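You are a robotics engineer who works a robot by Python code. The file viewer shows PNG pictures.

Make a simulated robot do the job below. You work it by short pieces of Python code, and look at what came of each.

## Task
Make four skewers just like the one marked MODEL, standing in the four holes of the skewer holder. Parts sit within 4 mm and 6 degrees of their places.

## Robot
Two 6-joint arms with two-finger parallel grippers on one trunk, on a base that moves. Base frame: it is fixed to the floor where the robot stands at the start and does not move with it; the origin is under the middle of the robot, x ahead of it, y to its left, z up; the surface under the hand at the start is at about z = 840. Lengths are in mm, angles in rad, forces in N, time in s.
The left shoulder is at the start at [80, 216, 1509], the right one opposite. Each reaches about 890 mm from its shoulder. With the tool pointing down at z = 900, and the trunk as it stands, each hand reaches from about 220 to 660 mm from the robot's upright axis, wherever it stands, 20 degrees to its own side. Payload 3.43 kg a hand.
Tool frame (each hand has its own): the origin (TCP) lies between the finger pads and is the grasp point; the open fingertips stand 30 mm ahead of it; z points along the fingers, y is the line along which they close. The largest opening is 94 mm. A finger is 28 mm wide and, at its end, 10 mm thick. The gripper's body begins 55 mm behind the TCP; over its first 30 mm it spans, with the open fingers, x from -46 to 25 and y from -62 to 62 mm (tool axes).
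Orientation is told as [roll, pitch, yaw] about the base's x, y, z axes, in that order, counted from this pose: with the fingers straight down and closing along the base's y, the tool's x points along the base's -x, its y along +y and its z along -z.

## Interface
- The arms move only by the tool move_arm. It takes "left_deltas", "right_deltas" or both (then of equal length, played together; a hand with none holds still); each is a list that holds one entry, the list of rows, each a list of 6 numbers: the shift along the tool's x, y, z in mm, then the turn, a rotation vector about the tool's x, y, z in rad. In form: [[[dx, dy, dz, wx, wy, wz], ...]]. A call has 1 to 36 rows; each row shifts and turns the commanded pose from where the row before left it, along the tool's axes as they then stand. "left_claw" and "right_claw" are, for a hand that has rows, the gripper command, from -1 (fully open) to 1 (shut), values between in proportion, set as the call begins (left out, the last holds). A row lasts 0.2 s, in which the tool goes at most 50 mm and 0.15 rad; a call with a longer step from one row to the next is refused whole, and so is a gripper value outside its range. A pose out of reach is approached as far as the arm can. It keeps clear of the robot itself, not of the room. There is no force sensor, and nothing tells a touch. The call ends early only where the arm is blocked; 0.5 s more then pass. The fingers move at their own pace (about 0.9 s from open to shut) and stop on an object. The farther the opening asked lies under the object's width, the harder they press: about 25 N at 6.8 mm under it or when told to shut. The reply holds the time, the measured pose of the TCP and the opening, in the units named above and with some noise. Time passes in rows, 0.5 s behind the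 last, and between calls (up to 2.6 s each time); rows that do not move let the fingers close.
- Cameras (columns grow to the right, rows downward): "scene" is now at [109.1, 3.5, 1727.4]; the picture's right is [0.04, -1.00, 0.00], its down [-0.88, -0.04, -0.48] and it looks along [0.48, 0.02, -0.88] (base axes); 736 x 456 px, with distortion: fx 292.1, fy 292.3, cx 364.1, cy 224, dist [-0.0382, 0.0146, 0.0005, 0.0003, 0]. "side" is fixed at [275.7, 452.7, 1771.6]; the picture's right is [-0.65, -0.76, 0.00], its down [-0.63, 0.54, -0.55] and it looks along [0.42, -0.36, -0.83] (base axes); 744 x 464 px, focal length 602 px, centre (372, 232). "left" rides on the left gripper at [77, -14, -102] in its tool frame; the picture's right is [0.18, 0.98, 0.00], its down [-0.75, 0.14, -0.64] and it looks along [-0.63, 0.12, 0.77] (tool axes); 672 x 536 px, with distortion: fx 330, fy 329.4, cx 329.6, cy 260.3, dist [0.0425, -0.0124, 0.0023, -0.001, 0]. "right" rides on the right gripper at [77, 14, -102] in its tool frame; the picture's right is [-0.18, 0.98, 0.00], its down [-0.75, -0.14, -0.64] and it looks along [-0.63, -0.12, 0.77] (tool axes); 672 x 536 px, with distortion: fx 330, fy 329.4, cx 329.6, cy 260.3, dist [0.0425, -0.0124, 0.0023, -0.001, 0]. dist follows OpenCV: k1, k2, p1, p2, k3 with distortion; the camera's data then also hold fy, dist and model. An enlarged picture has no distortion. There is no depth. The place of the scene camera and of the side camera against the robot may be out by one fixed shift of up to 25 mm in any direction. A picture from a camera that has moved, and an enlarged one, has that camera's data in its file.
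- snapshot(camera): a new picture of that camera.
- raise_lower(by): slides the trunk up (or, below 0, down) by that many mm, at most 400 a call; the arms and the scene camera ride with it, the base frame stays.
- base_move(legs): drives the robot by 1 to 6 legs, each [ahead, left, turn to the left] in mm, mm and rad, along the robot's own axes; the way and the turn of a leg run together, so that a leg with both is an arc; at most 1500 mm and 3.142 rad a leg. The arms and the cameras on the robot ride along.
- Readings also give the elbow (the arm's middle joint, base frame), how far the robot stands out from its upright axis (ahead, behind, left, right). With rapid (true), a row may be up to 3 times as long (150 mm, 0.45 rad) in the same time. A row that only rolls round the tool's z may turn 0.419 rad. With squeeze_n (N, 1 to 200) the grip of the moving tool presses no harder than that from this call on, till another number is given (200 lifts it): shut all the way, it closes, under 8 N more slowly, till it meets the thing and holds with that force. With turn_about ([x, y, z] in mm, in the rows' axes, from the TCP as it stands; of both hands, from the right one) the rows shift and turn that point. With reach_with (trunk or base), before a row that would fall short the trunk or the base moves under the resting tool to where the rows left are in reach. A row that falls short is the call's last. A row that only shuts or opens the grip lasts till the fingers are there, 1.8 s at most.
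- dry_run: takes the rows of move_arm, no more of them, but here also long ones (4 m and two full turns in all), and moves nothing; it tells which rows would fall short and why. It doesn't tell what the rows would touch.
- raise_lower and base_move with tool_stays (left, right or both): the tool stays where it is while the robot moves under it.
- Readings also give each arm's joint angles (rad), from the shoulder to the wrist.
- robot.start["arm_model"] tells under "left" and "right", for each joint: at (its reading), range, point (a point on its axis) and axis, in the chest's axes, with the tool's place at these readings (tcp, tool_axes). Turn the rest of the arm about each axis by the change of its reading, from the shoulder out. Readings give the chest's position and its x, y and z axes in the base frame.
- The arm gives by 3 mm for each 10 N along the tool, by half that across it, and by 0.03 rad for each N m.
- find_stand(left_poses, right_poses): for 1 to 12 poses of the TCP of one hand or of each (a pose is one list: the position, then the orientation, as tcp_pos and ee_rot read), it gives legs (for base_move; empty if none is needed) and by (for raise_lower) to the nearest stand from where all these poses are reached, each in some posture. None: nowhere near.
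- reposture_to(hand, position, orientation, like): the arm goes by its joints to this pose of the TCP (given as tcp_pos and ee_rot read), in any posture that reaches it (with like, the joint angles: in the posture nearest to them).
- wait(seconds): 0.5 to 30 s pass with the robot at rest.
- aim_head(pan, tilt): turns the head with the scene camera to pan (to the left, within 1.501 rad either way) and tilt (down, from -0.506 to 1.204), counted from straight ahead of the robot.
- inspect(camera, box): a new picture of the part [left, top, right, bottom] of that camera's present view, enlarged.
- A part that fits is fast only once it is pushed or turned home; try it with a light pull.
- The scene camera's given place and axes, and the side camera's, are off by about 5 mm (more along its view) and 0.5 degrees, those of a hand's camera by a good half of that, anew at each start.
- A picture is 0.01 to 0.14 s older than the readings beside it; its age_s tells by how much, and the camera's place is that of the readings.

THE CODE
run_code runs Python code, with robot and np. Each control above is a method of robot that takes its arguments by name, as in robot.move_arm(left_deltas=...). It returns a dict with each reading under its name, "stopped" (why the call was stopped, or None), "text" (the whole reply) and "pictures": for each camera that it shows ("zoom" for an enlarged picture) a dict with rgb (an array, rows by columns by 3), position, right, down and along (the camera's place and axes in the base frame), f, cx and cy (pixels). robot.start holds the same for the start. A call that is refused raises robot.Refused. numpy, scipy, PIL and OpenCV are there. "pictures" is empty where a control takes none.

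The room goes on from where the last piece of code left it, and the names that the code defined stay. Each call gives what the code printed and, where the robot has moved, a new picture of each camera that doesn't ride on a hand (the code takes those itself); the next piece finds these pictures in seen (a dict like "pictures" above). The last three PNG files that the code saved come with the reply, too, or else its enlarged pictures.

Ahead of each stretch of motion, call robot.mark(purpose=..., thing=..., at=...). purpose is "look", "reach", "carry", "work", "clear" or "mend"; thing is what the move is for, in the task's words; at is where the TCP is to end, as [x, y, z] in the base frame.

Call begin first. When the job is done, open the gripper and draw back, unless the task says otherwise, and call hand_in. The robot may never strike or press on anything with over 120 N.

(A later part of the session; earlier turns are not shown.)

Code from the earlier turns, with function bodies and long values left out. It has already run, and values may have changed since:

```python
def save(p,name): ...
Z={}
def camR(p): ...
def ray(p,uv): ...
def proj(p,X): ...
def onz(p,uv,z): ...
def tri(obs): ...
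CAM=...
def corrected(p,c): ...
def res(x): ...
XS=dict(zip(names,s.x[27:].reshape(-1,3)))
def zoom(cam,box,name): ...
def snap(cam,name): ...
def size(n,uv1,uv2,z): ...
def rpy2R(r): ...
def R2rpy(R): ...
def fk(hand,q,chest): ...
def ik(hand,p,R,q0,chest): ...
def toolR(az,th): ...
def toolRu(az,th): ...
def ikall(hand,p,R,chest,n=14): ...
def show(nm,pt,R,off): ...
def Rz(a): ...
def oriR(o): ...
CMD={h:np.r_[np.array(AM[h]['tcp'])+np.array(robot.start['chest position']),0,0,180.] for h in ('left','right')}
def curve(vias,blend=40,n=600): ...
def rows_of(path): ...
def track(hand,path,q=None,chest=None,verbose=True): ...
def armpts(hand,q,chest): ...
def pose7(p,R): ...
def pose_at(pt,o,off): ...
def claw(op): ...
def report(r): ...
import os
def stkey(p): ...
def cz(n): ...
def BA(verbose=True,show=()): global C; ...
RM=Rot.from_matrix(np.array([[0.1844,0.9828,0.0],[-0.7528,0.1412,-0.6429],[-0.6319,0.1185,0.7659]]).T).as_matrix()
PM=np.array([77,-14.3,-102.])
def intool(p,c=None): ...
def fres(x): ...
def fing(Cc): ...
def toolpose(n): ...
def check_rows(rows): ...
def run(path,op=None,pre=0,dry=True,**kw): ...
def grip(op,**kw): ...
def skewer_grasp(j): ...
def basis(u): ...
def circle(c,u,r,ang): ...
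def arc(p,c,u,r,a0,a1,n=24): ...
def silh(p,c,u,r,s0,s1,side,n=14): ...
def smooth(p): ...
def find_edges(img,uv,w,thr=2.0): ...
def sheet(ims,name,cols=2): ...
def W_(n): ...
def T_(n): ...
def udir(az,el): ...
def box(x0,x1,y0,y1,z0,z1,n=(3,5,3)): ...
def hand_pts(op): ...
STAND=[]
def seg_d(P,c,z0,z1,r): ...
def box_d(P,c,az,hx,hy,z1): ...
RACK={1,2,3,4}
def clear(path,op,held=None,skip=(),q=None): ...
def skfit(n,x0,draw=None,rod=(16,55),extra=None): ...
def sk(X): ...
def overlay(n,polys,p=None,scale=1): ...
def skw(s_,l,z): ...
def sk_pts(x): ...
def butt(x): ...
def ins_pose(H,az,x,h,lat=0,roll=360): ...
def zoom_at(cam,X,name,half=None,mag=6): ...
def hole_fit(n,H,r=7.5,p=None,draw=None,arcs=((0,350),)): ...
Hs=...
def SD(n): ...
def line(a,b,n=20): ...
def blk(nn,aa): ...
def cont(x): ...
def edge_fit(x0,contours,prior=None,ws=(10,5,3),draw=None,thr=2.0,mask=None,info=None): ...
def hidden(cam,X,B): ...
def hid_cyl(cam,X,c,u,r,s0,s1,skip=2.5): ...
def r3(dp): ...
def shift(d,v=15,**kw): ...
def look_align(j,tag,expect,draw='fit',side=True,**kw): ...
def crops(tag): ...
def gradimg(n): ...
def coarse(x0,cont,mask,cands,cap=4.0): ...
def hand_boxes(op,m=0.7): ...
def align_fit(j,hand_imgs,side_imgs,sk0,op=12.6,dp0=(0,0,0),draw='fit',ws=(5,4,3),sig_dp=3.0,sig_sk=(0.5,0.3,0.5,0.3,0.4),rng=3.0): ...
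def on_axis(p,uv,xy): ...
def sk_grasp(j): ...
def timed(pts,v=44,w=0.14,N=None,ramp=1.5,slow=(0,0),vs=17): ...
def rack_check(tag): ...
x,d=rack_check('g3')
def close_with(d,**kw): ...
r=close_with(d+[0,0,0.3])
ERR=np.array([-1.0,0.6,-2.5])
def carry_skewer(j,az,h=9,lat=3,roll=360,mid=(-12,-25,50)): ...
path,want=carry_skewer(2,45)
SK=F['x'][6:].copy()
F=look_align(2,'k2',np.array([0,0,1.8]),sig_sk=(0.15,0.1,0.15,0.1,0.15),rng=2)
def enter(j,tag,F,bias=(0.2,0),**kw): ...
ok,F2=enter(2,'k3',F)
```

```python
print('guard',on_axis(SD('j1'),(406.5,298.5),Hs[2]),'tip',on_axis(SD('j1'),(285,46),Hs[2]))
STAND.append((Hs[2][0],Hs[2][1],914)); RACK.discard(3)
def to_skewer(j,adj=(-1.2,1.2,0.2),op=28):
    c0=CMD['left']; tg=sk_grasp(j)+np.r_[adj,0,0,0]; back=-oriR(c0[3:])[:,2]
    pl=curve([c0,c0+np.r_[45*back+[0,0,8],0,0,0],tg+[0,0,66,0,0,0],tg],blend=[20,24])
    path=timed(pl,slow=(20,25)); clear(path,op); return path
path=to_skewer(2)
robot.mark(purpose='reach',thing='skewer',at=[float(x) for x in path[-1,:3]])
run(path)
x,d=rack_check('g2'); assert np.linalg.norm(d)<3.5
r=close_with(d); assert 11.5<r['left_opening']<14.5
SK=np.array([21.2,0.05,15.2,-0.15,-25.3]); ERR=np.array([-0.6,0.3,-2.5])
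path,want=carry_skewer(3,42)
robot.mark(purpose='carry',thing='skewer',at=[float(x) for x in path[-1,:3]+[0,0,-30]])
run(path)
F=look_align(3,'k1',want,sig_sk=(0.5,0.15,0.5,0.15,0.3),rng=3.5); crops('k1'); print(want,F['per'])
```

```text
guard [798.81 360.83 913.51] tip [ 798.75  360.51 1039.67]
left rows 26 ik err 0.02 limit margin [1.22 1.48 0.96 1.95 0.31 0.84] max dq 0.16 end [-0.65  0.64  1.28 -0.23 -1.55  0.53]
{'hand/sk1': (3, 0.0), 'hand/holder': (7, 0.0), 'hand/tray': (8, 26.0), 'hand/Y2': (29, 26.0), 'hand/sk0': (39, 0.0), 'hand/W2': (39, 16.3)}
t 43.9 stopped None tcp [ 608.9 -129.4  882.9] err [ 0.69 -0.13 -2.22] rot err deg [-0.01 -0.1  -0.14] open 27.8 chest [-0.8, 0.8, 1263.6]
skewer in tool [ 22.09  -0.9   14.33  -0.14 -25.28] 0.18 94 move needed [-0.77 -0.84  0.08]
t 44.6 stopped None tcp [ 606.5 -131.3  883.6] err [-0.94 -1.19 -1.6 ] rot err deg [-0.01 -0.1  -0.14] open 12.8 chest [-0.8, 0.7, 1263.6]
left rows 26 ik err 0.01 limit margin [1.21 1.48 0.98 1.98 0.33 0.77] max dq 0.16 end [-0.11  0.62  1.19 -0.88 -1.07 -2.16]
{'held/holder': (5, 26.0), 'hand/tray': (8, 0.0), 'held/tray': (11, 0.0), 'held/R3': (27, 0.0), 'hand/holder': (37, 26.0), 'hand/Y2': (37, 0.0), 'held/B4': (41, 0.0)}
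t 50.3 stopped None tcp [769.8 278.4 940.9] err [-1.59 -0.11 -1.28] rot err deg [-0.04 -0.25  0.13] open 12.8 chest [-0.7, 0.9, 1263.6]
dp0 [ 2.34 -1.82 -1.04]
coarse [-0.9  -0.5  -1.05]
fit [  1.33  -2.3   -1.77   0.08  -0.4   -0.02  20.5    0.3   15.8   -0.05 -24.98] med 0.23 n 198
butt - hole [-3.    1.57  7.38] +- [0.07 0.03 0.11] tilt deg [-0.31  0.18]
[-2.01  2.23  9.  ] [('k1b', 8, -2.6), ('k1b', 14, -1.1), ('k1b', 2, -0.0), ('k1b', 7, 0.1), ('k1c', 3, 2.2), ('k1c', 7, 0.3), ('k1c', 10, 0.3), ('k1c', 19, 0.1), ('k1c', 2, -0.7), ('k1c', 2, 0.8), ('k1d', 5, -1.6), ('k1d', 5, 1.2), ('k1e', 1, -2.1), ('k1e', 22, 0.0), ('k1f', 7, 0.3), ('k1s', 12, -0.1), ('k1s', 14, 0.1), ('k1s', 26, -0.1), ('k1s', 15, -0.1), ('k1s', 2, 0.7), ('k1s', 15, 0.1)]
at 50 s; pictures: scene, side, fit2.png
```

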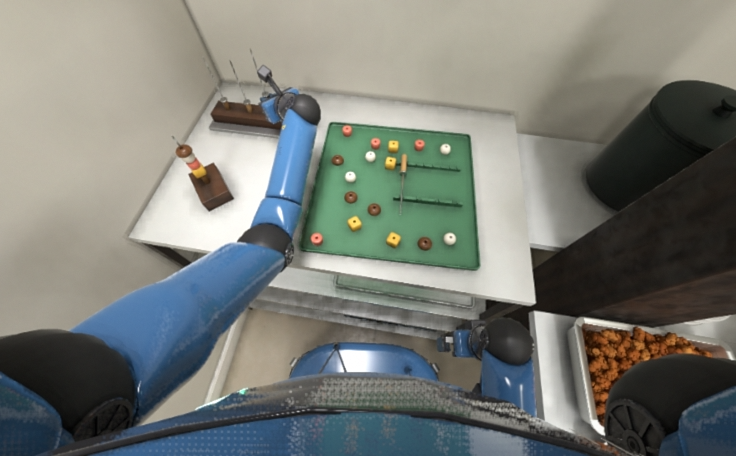

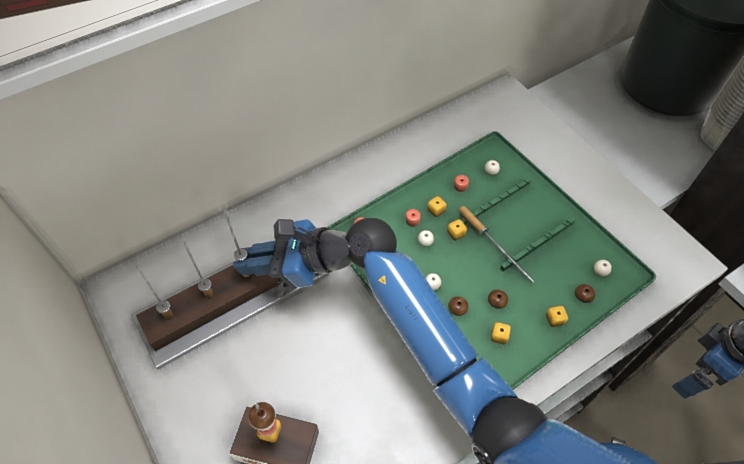

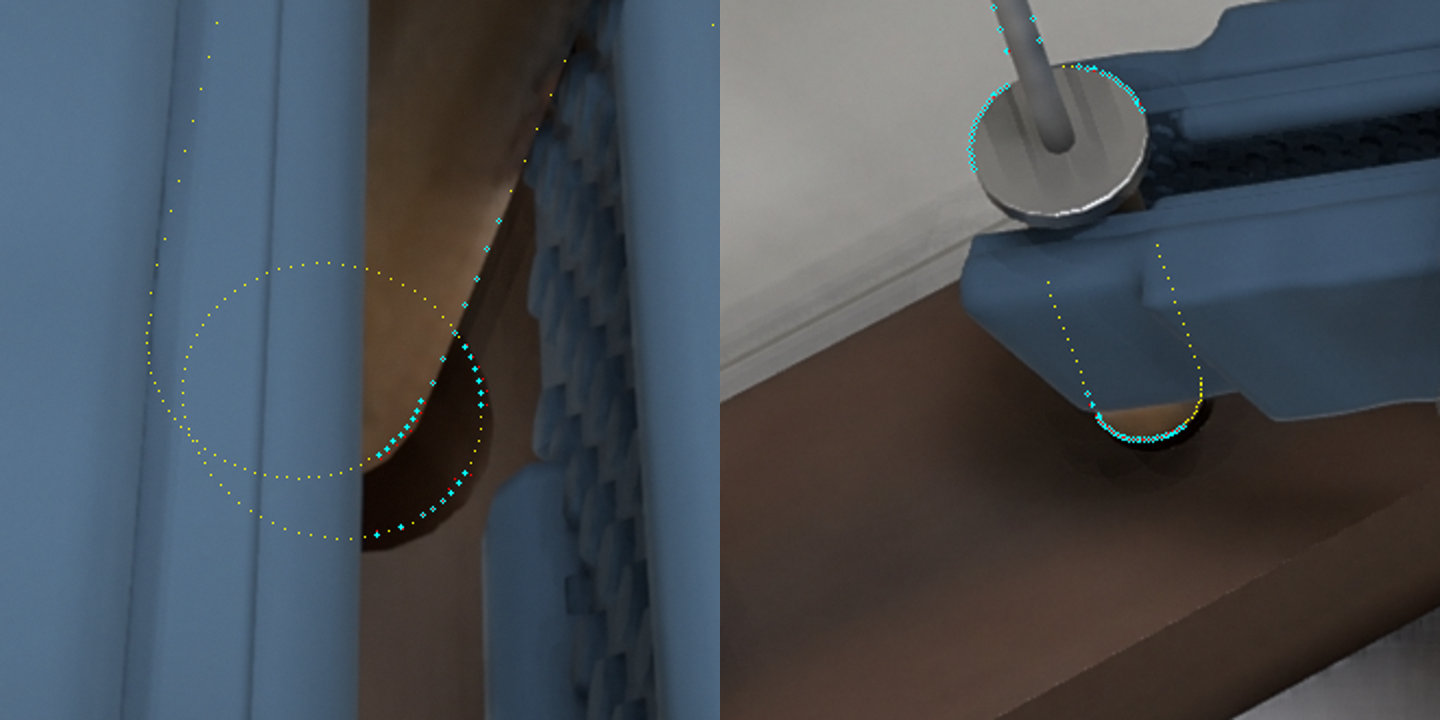

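```python
def inhand_fit(tag,sk0,op=12.7):
    def cont(x):
        G=x[:3]; u=udir(x[3],x[4]); out=[]
        for n in (tag+'b',tag+'c',tag+'d'):
            p=T_(n); out+=[(p,arc(p,G,u,10.45,90,160,14)),(p,arc(p,G,u,10.45,200,270,14)),(p,arc(p,G-3*u,u,10.5,-50,50,10)),(p,arc(p,G-63.2*u,u,6.8,-85,85,40))]
            for sd in (-1,1): out+=[(p,silh(p,G,u,2.0,10,70,sd,30)),(p,silh(p,G,u,7.0,-61,-30,sd,12))]
        return out
    mask=lambda x,p,X: ~hidden(np.array(p['position']),X,hand_boxes(op))
    g=np.arange(-2.1,2.11,0.15); cd=np.array(np.meshgrid(g,np.arange(-.6,.61,0.15),g)).reshape(3,-1).T
    x1,sc=coarse(np.array(sk0),cont,mask,np.c_[cd,np.zeros((len(cd),2))])
    x,m,k=edge_fit(x1,cont,prior=lambda x:(x-sk0)/np.array([1,0.3,1,0.3,0.25]),ws=(8,5,3),mask=mask,thr=0.5)
    print('in hand',x,round(m,2),k); return x
def look_align(j,tag,expect,draw='fit',side=True,refit=True,**kw):
    global SK
    for nm,bx in (('b',[262,215,374,305]),('c',[285,130,397,220]),('d',[310,0,422,90]),('e',[150,180,318,315]),('f',[360,200,528,335])):
        q=robot.inspect(camera='left',box=bx)['pictures']['zoom']; Z[tag+nm]=q; CAM[tag+nm]='left'
    zoom_at('side',Hs[j]+[0,0,expect[2]+35],tag+'s')
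    if refit: SK=inhand_fit(tag,SK)
    n0=tag+'b'; Rt0=camR(Z[n0])@RM.T; pt0=np.array(Z[n0]['position'])-Rt0@PM
    dp0=Hs[j]+expect-(pt0+Rt0@butt(SK)); print('dp0',dp0)
    F=align_fit(j,[tag+k for k in 'bcdef'],[tag+'s'] if side else [],SK,dp0=dp0,draw=draw,**kw); return F
F=look_align(3,'k1',want,sig_sk=(0.3,0.1,0.3,0.15,0.2),rng=3.5); crops('k1'); print(want,F['per'])
```

```text
in hand [ 20.15   0.04  14.86  -0.08 -25.15] 0.48 90
dp0 [ 3.08 -1.26 -0.24]
coarse [-1.7  -0.5  -1.35]
fit [  1.19  -1.65  -0.94  -0.05   0.05  -0.1   20.24   0.05  14.67  -0.22 -25.37] med 0.22 n 212
butt - hole [-3.72  1.79  8.46] +- [0.06 0.03 0.09] tilt deg [-0.25  0.17]
[-2.01  2.23  9.  ] [('k1b', 8, -0.1), ('k1b', 15, -0.4), ('k1b', 1, 0.5), ('k1b', 7, 1.3), ('k1c', 14, 0.2), ('k1c', 14, 0.1), ('k1c', 8, 0.5), ('k1c', 18, -0.1), ('k1c', 2, -2.4), ('k1c', 2, 0.4), ('k1d', 2, 0.7), ('k1d', 5, -0.3), ('k1e', 2, 0.5), ('k1e', 22, 0.2), ('k1f', 7, -0.1), ('k1s', 13, -0.1), ('k1s', 14, 0.1), ('k1s', 27, 0.1), ('k1s', 15, -0.1), ('k1s', 1, 1.0), ('k1s', 15, 0.1)]
at 50 s; pictures: fit2.png
```

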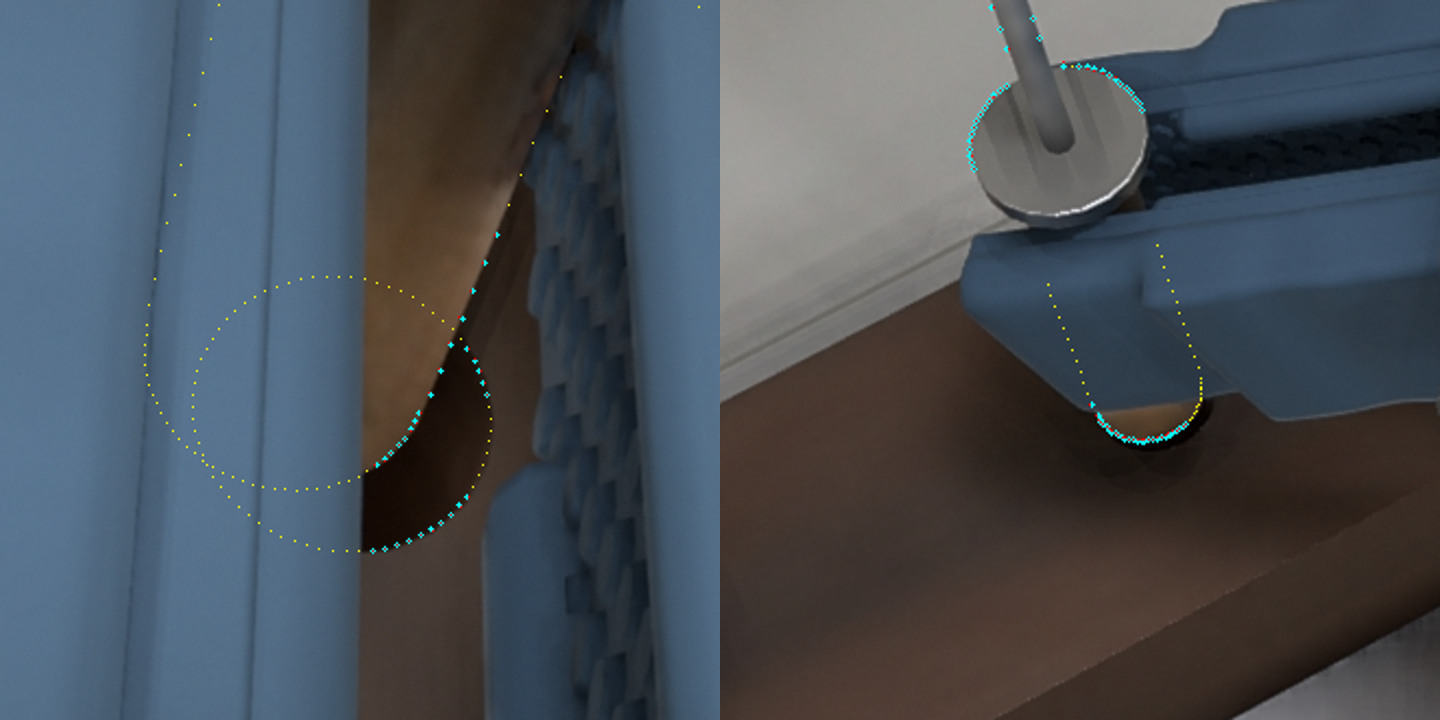

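```python
SK=F['x'][6:].copy()
shift(np.array([0,0,1.6])-F['off'],dry=False)
F=look_align(3,'k2',np.array([0,0,1.8]),refit=False,sig_sk=(0.15,0.1,0.15,0.1,0.15),rng=2); crops('k2')
```

```text
t 51.1 stopped None tcp [773.9 275.5 933.7] err [-1.22 -1.22 -1.62] rot err deg [-0.07 -0.28  0.14] open 12.8 chest [-0.6, 0.8, 1263.6]
dp0 [-1.68  0.26 -1.32]
coarse [ 1.6 -0.  -1.5]
fit [ -0.38  -0.09  -1.85  -0.17   0.16  -0.07  20.19   0.03  14.76  -0.18 -25.42] med 0.19 n 192
butt - hole [ 1.35 -0.23  1.19] +- [0.07 0.03 0.1 ] tilt deg [-0.41  0.23]
at 51 s; pictures: scene, side, fit2.png
```

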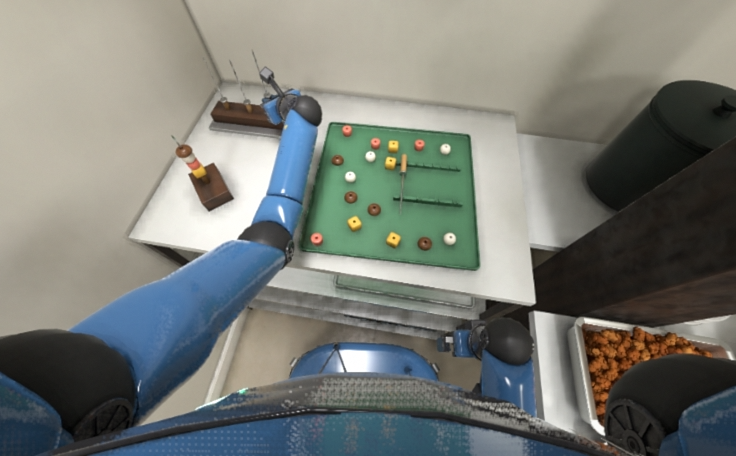

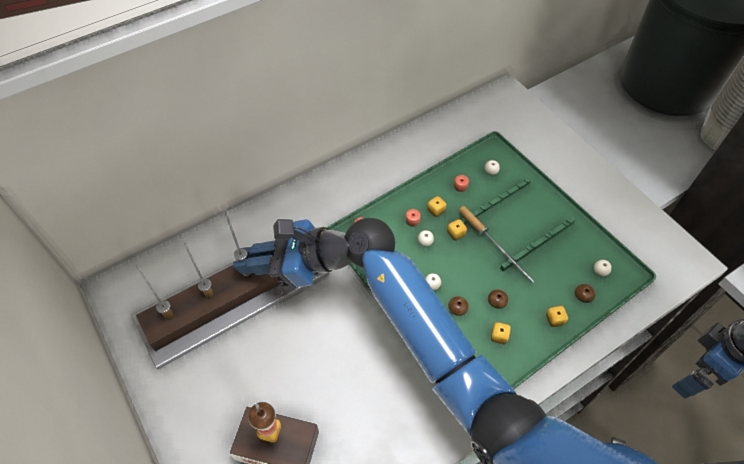

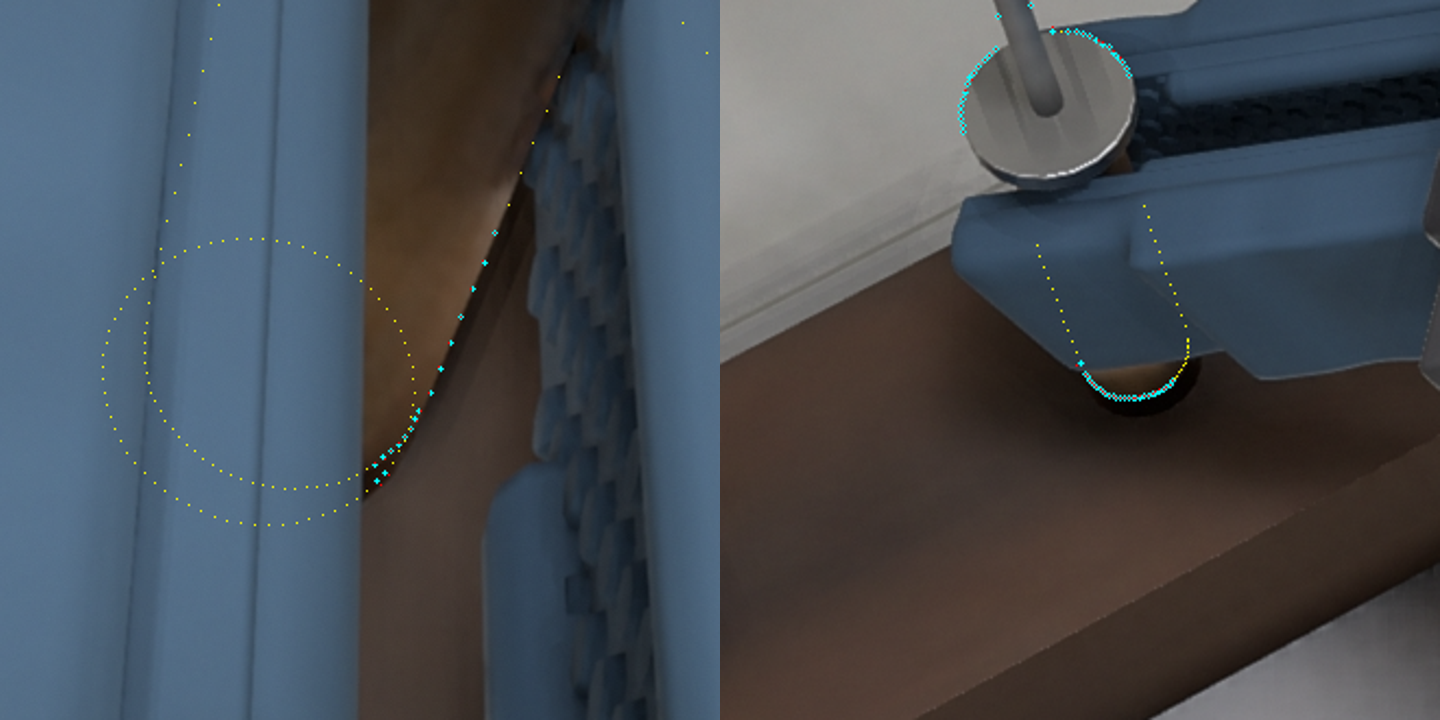

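```python
shift(np.array([0.15,0,1.5])-F['off'],dry=False)
F=look_align(3,'k2',np.array([0,0,1.5]),refit=False,sig_sk=(0.15,0.1,0.15,0.1,0.15),rng=2); crops('k2')
def finish(j,F,**kw):
    ok,F2=enter(j,'k3',F,refit=False,**kw)
    if ok:
        shift(np.array([0,0,-21.3-F2['off'][2]]),v=10,dry=False)
        robot.mark(purpose='clear',thing='skewer',at=[float(x) for x in CMD['left'][:3]])
        grip(28); zoom_at('side',Hs[j]+[0,0,70],'j1'); save(Z['j1'],'j1.png')
    return ok
if np.hypot(*F['off'][:2])<0.6: finish(3,F)
```

```text
t 51.7 stopped None tcp [772.2 278.6 933.8] err [-1.71  1.66 -1.83] rot err deg [-0.04 -0.25  0.02] open 12.8 chest [-0.6, 0.8, 1263.6]
dp0 [ 0.32 -0.96 -3.81]
coarse [-0.   0.2  0.6]
fit [  0.19  -0.88  -2.93  -0.2    0.21  -0.11  20.31   0.03  14.48  -0.24 -25.44] med 0.39 n 204
butt - hole [-0.17  0.04  2.53] +- [0.06 0.03 0.09] tilt deg [-0.26  0.16]
t 52.5 stopped None tcp [774.2 277.9 927.2] err [-0.08  1.   -1.4 ] rot err deg [-0.04 -0.25  0.13] open 12.8 chest [-0.6, 0.8, 1263.6]
dp0 [-0.14 -0.9  -1.01]
coarse [ 0.3   0.9  -1.05]
fit [ -0.13  -0.18  -1.3    0.09   0.43   0.06  20.21   0.05  14.77  -0.06 -25.11] med 0.25 n 211
butt - hole [-0.25  0.7  -4.66] +- [0.07 0.04 0.1 ] tilt deg [ 0.31 -0.01]
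entered True
t 53.5 stopped None tcp [774.4 277.1 911.9] err [ 0.12  0.2  -0.06] rot err deg [-0.04 -0.25  0.13] open 12.8 chest [-0.6, 0.8, 1263.6]
t 54.3 stopped None tcp [774.6 277.1 911.6] err [ 0.32  0.2  -0.36] rot err deg [-0.04 -0.25  0.13] open 27.7 chest [-0.7, 0.8, 1263.6]
at 54 s; pictures: scene, side, fit2.png, j1.png
```

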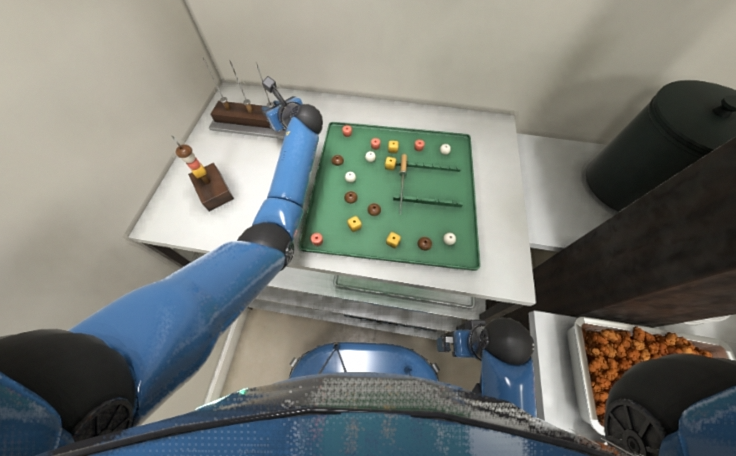

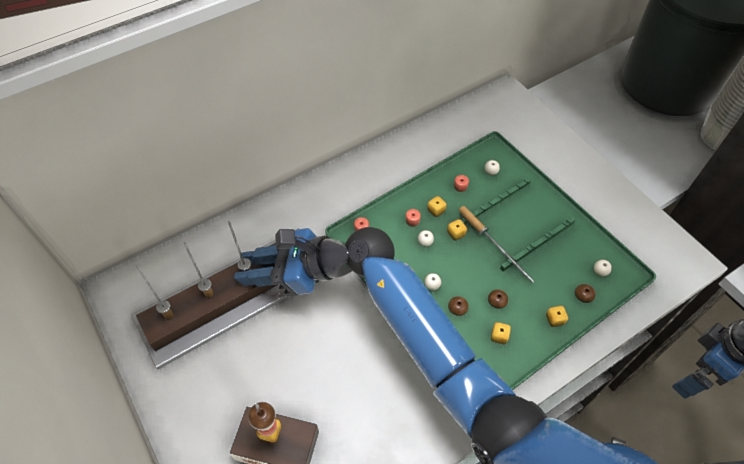

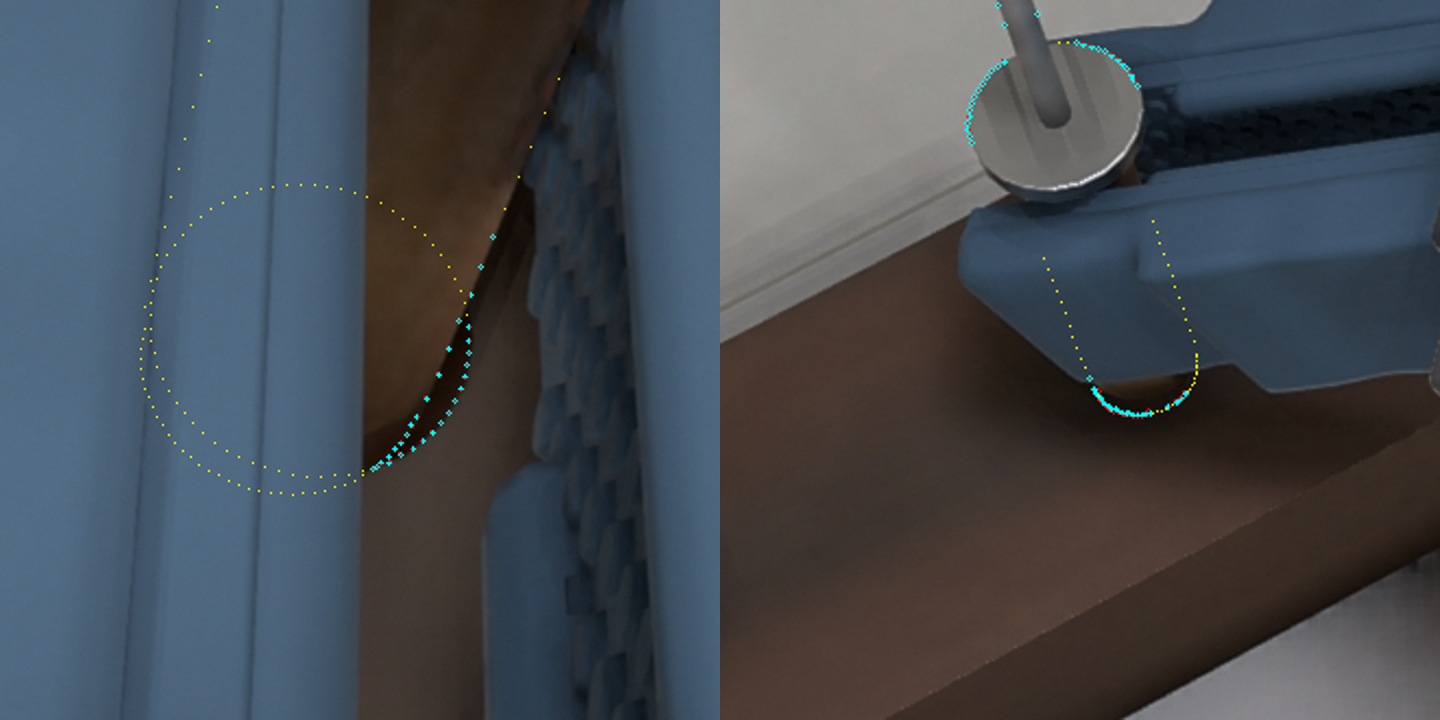

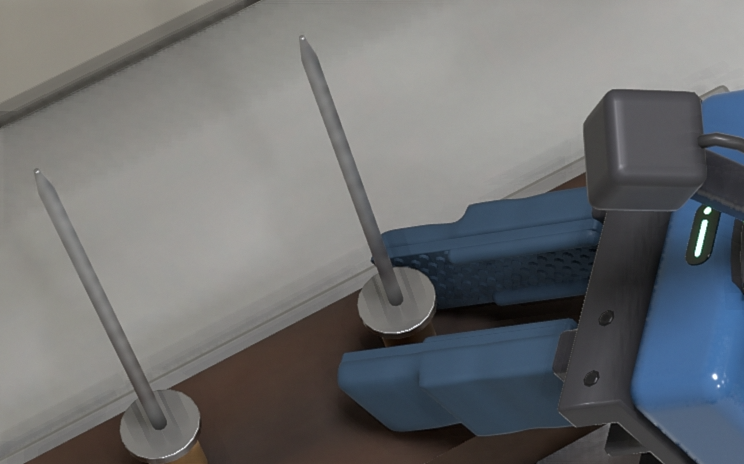

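```python
print('guard',on_axis(SD('j1'),(397,300.5),Hs[3]),'tip',on_axis(SD('j1'),(303,38),Hs[3]))
STAND.append((Hs[3][0],Hs[3][1],914)); RACK.discard(2)
def support(kind,sh,n):
    "point of the piece (own axes) that lies farthest along each unit vector n"
    a,h,r=sh
    if kind=='Y': return np.sign(n)*np.array([a-r,a-r,h-r])+r*n
    rad=n*[1,1,0]; rad=rad/(np.linalg.norm(rad,axis=1)[:,None]+1e-9)
    if kind=='R': return (a-r)*rad+np.sign(n[:,2:])*np.array([0,0,h-r])+r*n
    ax=np.array([a-r,a-r,h]); return r*rad+ax**2*n/np.linalg.norm(ax*n,axis=1)[:,None]   # ring of radius r, swept by an ellipse
def outline(p,kind,sh,c,Rp,m=48):
    v=c-np.array(p['position']); D=np.linalg.norm(v); v=v/D; a,b=basis(v); t=np.linspace(0,2*np.pi,240,endpoint=False)+0.003
    e=np.cos(t)[:,None]*a+np.sin(t)[:,None]*b; n=e
    for it in range(2):
        X=support(kind,sh,n@Rp)@Rp.T; k=((X*e).sum(1)/(D+X@v))[:,None]; n=e-k*v; n/=np.linalg.norm(n,axis=1)[:,None]
    X=support(kind,sh,n@Rp)@Rp.T; hh=(X*e).sum(1)*D/(D+X@v)
    t2=np.linspace(0,2*np.pi,m,endpoint=False); cs=np.cos(t2[:,None]-t[None]); rho=np.where(cs>0.2,hh[None]/np.maximum(cs,0.2),1e9).min(1)
    return c+rho[:,None]*(np.cos(t2)[:,None]*a+np.sin(t2)[:,None]*b)
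def piece_fit(k,imgs,sh0,yaw0=0,draw='fit',free_shape=True,c0=None):
    kind=k[0]; c0=np.r_[XS[k][:2],XS[k][2]-sh0[1]] if c0 is None else c0
    def cont(x):
        out=[]
        for i,n in enumerate(imgs):
            p=W_(n); p['position']=p['position']+x[7+3*i:10+3*i]; out.append((p,outline(p,kind,x[3:6],x[:3],Rz(x[6]))))
        return out
    x0=np.r_[c0,sh0,yaw0,np.zeros(3*len(imgs))]
    x,m,n=edge_fit(x0,cont,prior=lambda x:np.r_[x[7:]/0.25,(x[3:6]-sh0)/(3 if free_shape else 0.01),(x[6]-yaw0)/20],ws=(9,6,4,3),draw=draw,thr=1.5)
    print(k,x[:7],round(m,2),n); return x[:7]
zoom_at('side',XS['Y2'],'sY2'); zoom_at('scene',XS['Y2'],'cY2')
y2=piece_fit('Y2',['r1','h1b','sY2','cY2'],[14,13,4],-5)
```

```text
guard [789.82 291.5  913.73] tip [ 789.95  291.92 1040.84]
Y2 [634.87 -52.05 855.49  12.79  14.1    3.27 -10.95] 0.39 191
at 54 s; pictures: fit.png
```

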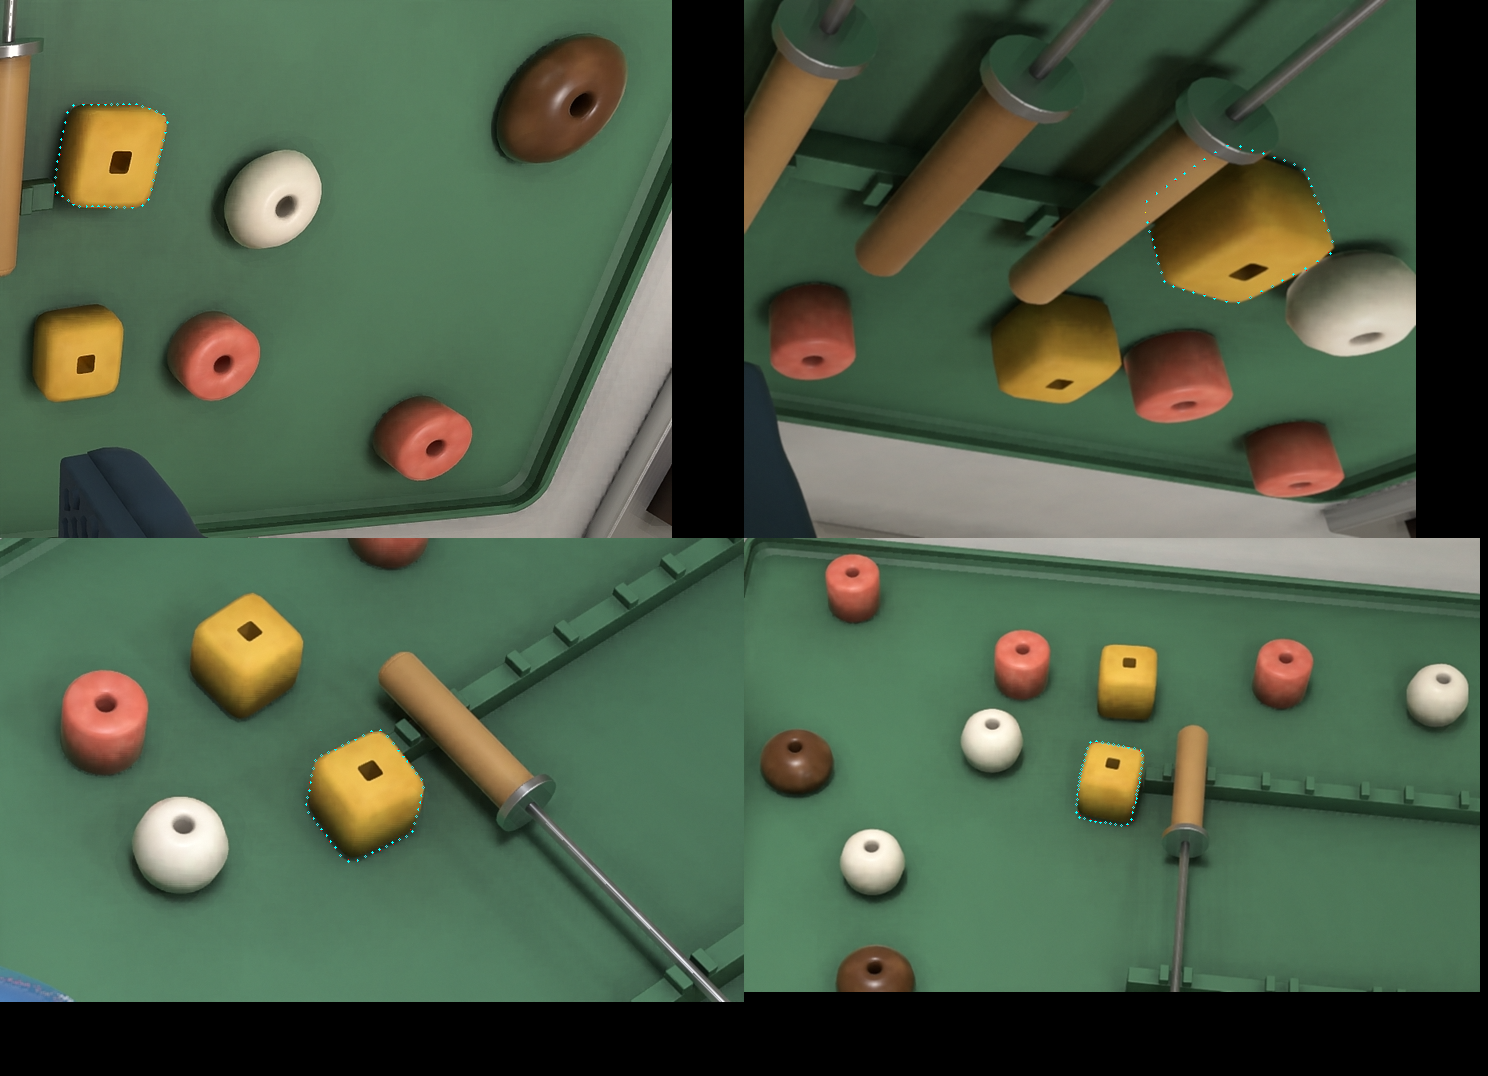

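```python
HOV=27
path=to_skewer(1,adj=(-1.5,0.0,HOV))
c0=CMD['left']; tg=path[-1]; back=-oriR(c0[3:])[:,2]
path=timed(curve([c0,c0+np.r_[45*back+[0,0,8],0,0,0],tg+[0,0,42,0,0,0],tg],blend=[20,22]),slow=(20,10)); clear(path,28)
robot.mark(purpose='reach',thing='skewer',at=[float(x) for x in path[-1,:3]-[0,0,HOV]])
run(path)
def rack_check(tag,hov=0,boxx=[250,100,430,300]):
    zoom('left',boxx,tag)
    def cont(x):
        G=x[:3]; u=udir(x[3],x[4]); p=T_(tag); out=[(p,arc(p,G,u,10.5,100,165,10)),(p,arc(p,G,u,10.5,195,260,10)),(p,arc(p,G-3*u,u,10.5,-35,35,12)),(p,arc(p,G-63.2*u,u,6.75,-50,70,18))]
        for sd in (-1,1): out+=[(p,silh(p,G,u,2.0,16,32,sd)),(p,silh(p,G,u,7.0,-58,-30,sd,8))]
        return out
    R=oriR(CMD['left'][3:]); xg=np.array([21.5,0,14.7,0,-25.3]); x0=xg.copy(); x0[:3]+=R.T@[0,0,-hov]
    g=np.arange(-3.6,3.61,0.3); cd=np.array(np.meshgrid(g,g,g)).reshape(3,-1).T
    x1,sc=coarse(x0,cont,None,np.c_[cd,np.zeros((len(cd),2))])
    x,m,k=edge_fit(x1,cont,prior=lambda x:(x[3:]-x0[3:])/0.3,ws=(5,3),draw='fit'); os.remove(tag+'.png')
    d=R@(x[:3]-xg[:3]); print('skewer in tool',x,round(m,2),k,'move needed',d); return x,d
x,d=rack_check('g1',HOV,[240,60,480,280])
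```

```text
left rows 26 ik err 0.01 limit margin [1.28 1.5  0.92 1.94 0.22 0.87] max dq 0.16 end [-0.58  0.6   1.44 -0.2  -1.65  0.44]
{'hand/sk2': (3, 1.0), 'hand/holder': (6, 0.0), 'hand/Y2': (10, 26.0), 'hand/tray': (35, 26.0), 'hand/sk1': (37, 0.0), 'hand/Y1': (43, 26.0)}
left rows 25 ik err 0.01 limit margin [1.28 1.54 0.94 1.94 0.27 0.87] max dq 0.16 end [-0.58  0.6   1.44 -0.2  -1.65  0.44]
{'hand/sk2': (3, 1.0), 'hand/holder': (6, 0.0), 'hand/Y2': (10, 25.0), 'hand/tray': (35, 25.0), 'hand/sk1': (37, 0.0), 'hand/W2': (41, 16.7), 'hand/Y1': (43, 25.0)}
t 59.9 stopped None tcp [612.2 -86.5 910.8] err [ 0.62 -0.64 -1.12] rot err deg [0.27 0.11 0.04] open 27.7 chest [-0.8, 0.6, 1263.6]
skewer in tool [ 32.63   1.55  39.55  -0.11 -25.18] 0.2 94 move needed [  0.54   1.51 -27.22]
at 60 s; pictures: scene, side, fit.png
```

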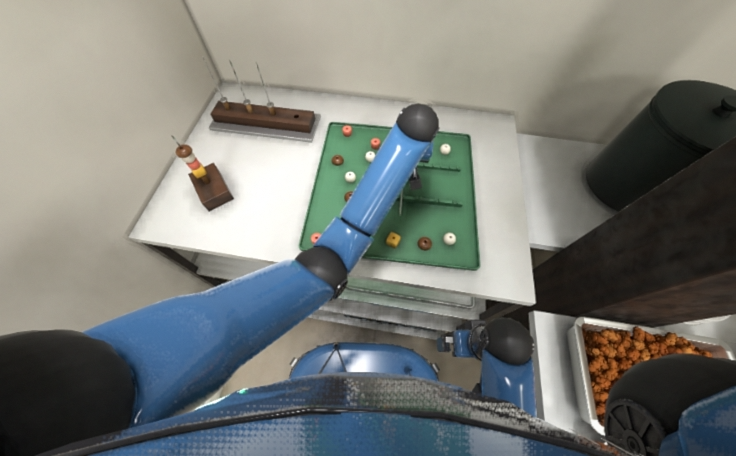

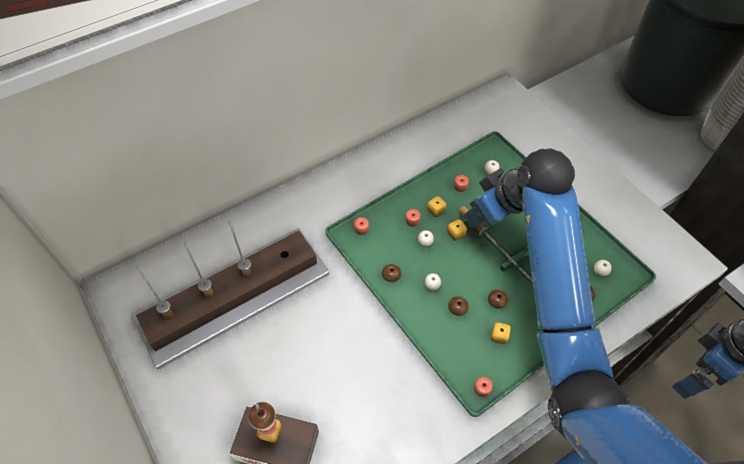

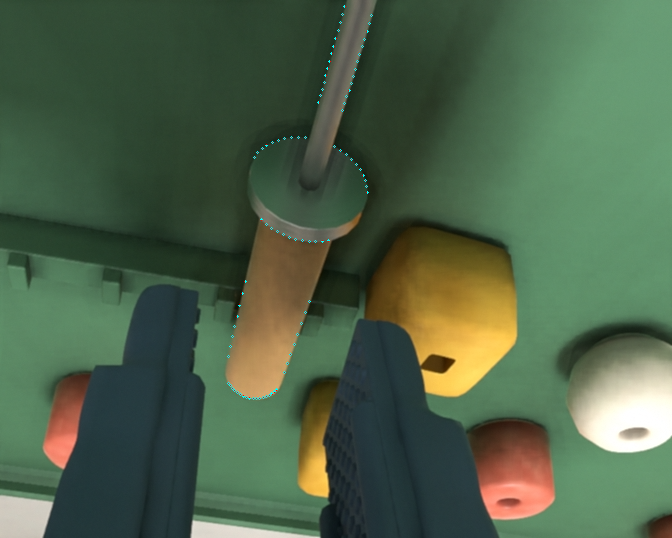

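```python
c0=CMD['left']; dd=d+[0,-0.6,1.0]
run(timed(curve([c0,c0+np.r_[dd[:2],-7,0,0,0],c0+np.r_[dd,0,0,0]],blend=4),v=12),op=20,pre=1)
x,d=rack_check('g1',1.0)
zoom_at('side',XS['Y2'],'sY2b'); save(Z['sY2b'],'j1.png')
```

```text
t 61.4 stopped None tcp [610.2 -84.2 883.7] err [-1.93  0.75 -2.  ] rot err deg [0.27 0.11 0.04] open 19.7 chest [-0.7, 0.7, 1263.6]
skewer in tool [ 21.08  -0.95  15.97  -0.12 -25.1 ] 0.21 82 move needed [ 0.84 -1.02 -0.97]
at 61 s; pictures: scene, side, fit.png, j1.png
```

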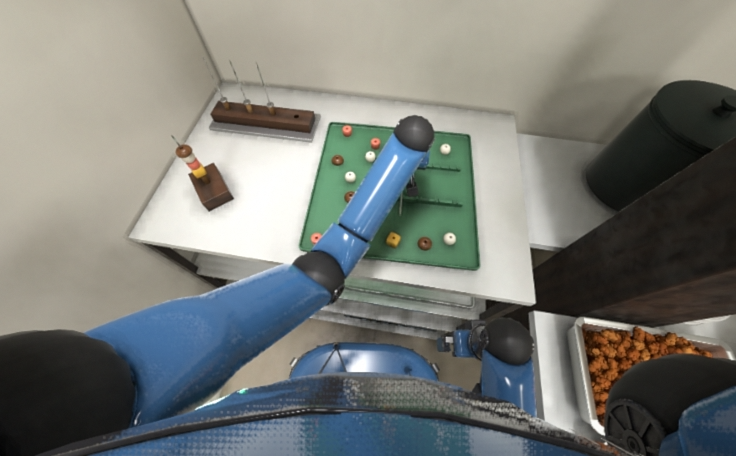

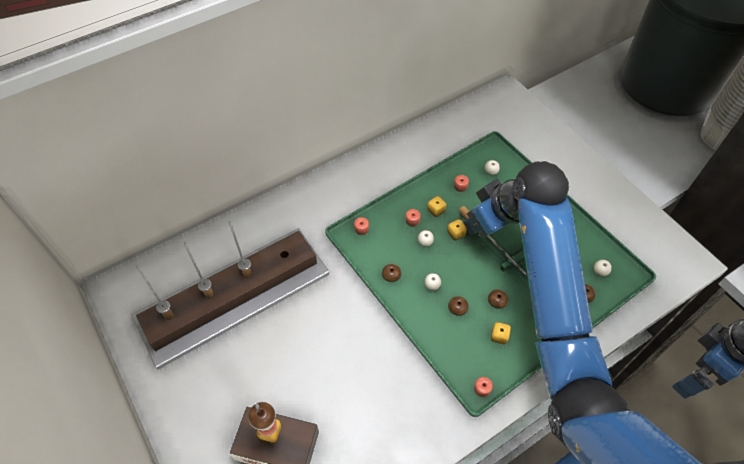

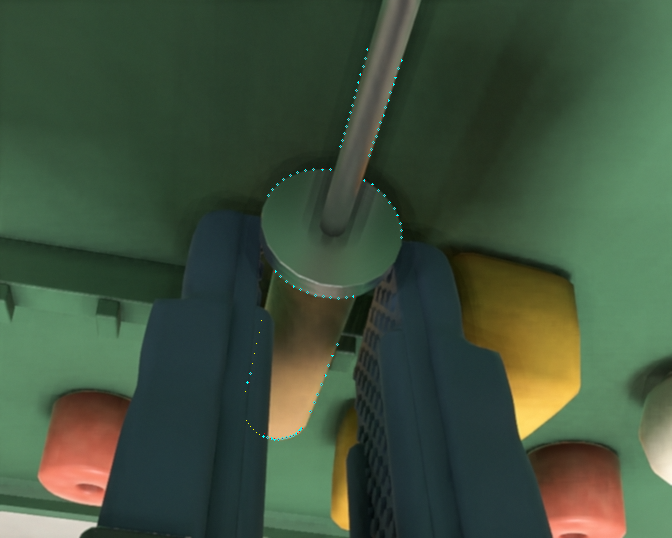

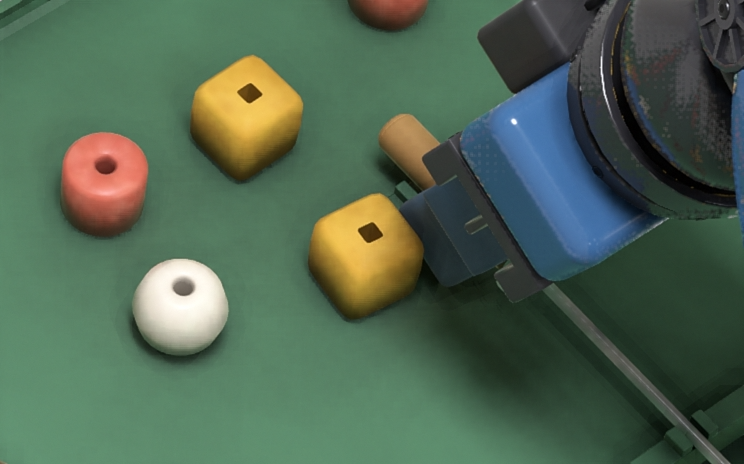

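```python
r=close_with(np.array([0.6,-0.8,0])); assert 11.5<r['left_opening']<14.5
zoom('left',[250,100,430,300],'c1'); os.remove('c1.png')
for nm,bx in (('b',[262,215,374,305]),('c',[285,130,397,220]),('d',[310,0,422,90])): Z['c1'+nm]=robot.inspect(camera='left',box=bx)['pictures']['zoom']; CAM['c1'+nm]='left'
SK=inhand_fit('c1',np.array([21.3,0.03,15.6,-0.15,-25.2])); RACK.discard(1)
ERR=np.array([-0.9,0.0,-2.2])
path,want=carry_skewer(4,38)
robot.mark(purpose='carry',thing='skewer',at=[float(x) for x in path[-1,:3]+[0,0,-30]])
run(path)
F=look_align(4,'k1',want,sig_sk=(0.3,0.1,0.3,0.15,0.2),rng=3.5); crops('k1'); print(want,F['per'])
```

```text
t 62.4 stopped None tcp [611.9 -83.4 883.5] err [-0.83  2.35 -2.2 ] rot err deg [0.27 0.11 0.04] open 12.6 chest [-0.8, 0.7, 1263.6]
in hand [ 21.02   0.01  15.62  -0.11 -24.98] 0.45 94
left rows 26 ik err 0.02 limit margin [1.29 1.54 0.97 1.96 0.3  0.79] max dq 0.16 end [-0.22  0.59  1.23 -0.9  -1.11 -2.15]
{'hand/Y2': (0, 0.0), 'held/holder': (5, 26.0), 'hand/tray': (9, 0.0), 'held/Y2': (9, 0.0), 'held/tray': (12, 0.0), 'held/Y1': (18, 1.0), 'hand/holder': (37, 26.0), 'hand/Y1': (38, 0.0), 'held/B3': (40, 0.7), 'held/R3': (41, 0.0)}
t 68.0 stopped None tcp [761.1 212.3 938.9] err [-0.59  1.99 -3.2 ] rot err deg [ 0.12 -0.35  0.1 ] open 12.6 chest [-0.6, 0.9, 1263.6]
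in hand [ 20.87   0.02  15.74  -0.13 -24.98] 0.56 95
dp0 [ 0.26 -3.81 -0.79]
coarse [-0.3   1.9   0.15]
fit [ -0.07  -1.81  -0.69  -0.11   0.33  -0.15  21.     0.03  15.42  -0.3  -25.33] med 0.33 n 221
butt - hole [-1.95  4.32  9.35] +- [0.07 0.03 0.1 ] tilt deg [-0.45 -0.04]
[-1.85  2.36  9.  ] [('k1b', 9, -0.3), ('k1b', 14, -0.2), ('k1b', 1, -0.6), ('k1b', 7, 1.8), ('k1c', 14, 0.8), ('k1c', 14, 0.0), ('k1c', 10, 0.7), ('k1c', 18, -0.2), ('k1c', 2, -1.9), ('k1c', 2, 1.1), ('k1d', 2, -2.8), ('k1d', 5, -0.3), ('k1e', 2, 0.1), ('k1e', 33, 0.4), ('k1s', 14, -0.1), ('k1s', 14, 0.1), ('k1s', 29, 0.6), ('k1s', 14, -0.1), ('k1s', 3, 1.0), ('k1s', 14, 0.1)]
at 68 s; pictures: scene, side, fit2.png
```

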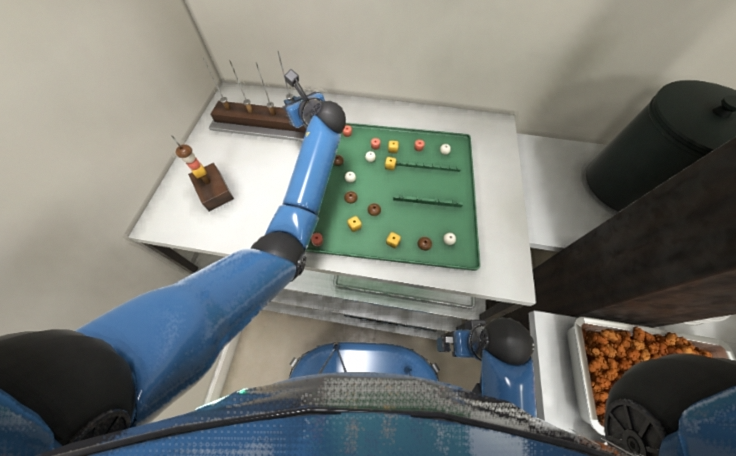

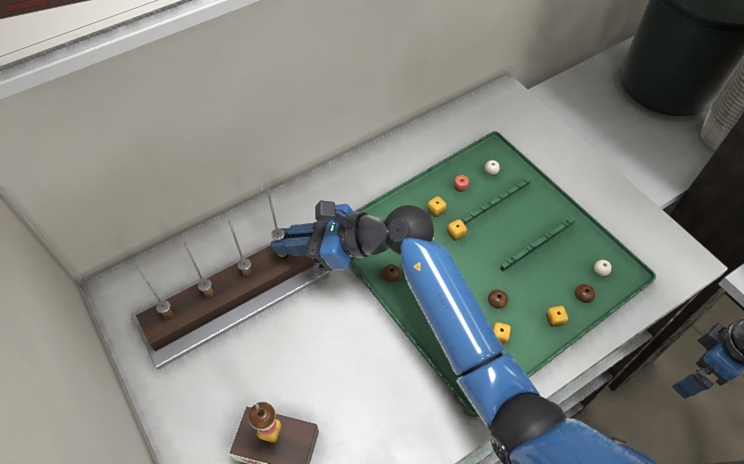

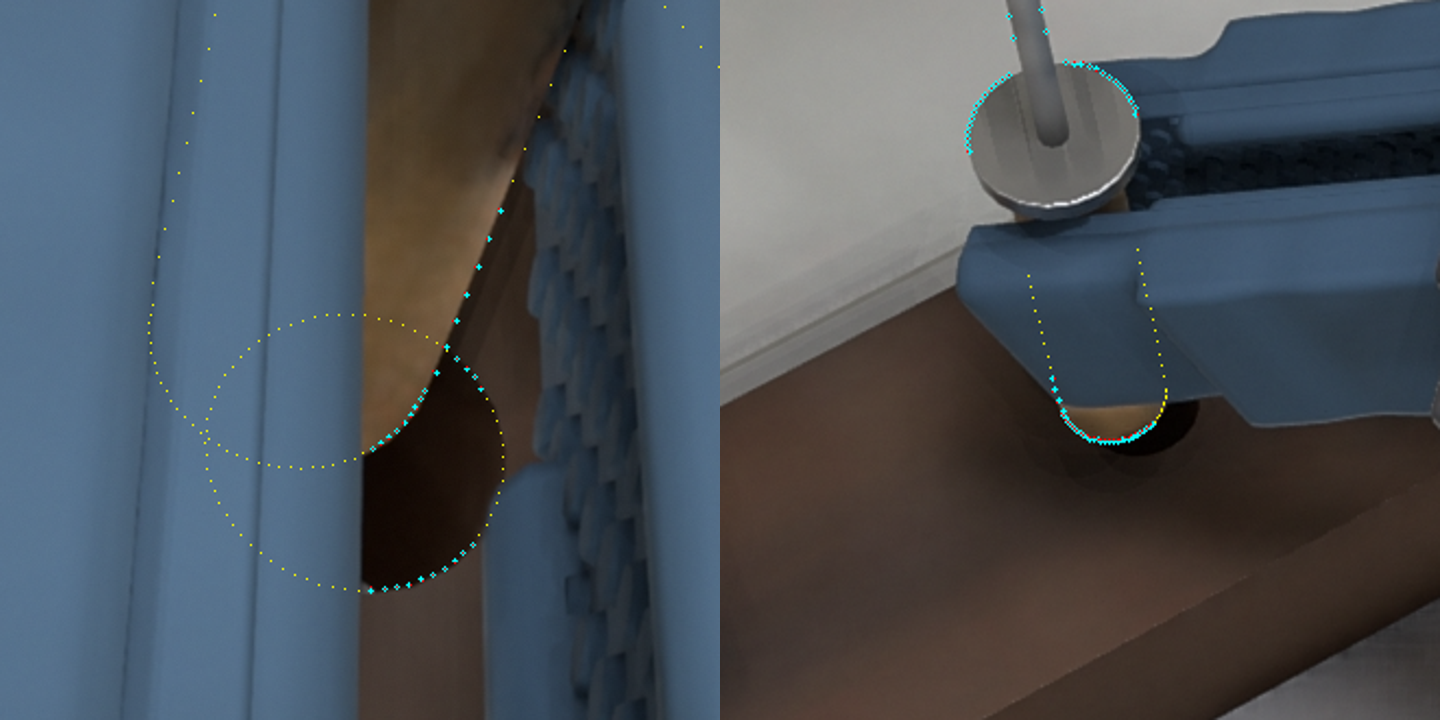

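```python
SK=F['x'][6:].copy()
shift(np.array([-0.3,0.3,1.7])-F['off'],dry=False)
F=look_align(4,'k2',np.array([0,0,1.8]),refit=False,sig_sk=(0.15,0.1,0.15,0.1,0.15),rng=2.4); crops('k2')
done4=False
if np.hypot(*F['off'][:2])<0.6: done4=finish(4,F)
```

```text
t 68.8 stopped None tcp [762.1 206.1 933.8] err [-1.24 -0.2  -0.65] rot err deg [ 0.07 -0.32  0.17] open 12.6 chest [-0.7, 0.9, 1263.6]
dp0 [-0.39  1.7  -1.25]
coarse [ 0.4 -0.6  0.3]
fit [ -0.03   0.67  -1.07  -0.22   0.13  -0.09  20.94   0.02  15.55  -0.26 -25.37] med 0.27 n 206
butt - hole [ 0.44 -0.9   1.88] +- [0.07 0.04 0.11] tilt deg [-0.68  0.09]
at 69 s; pictures: scene, side, fit2.png
```

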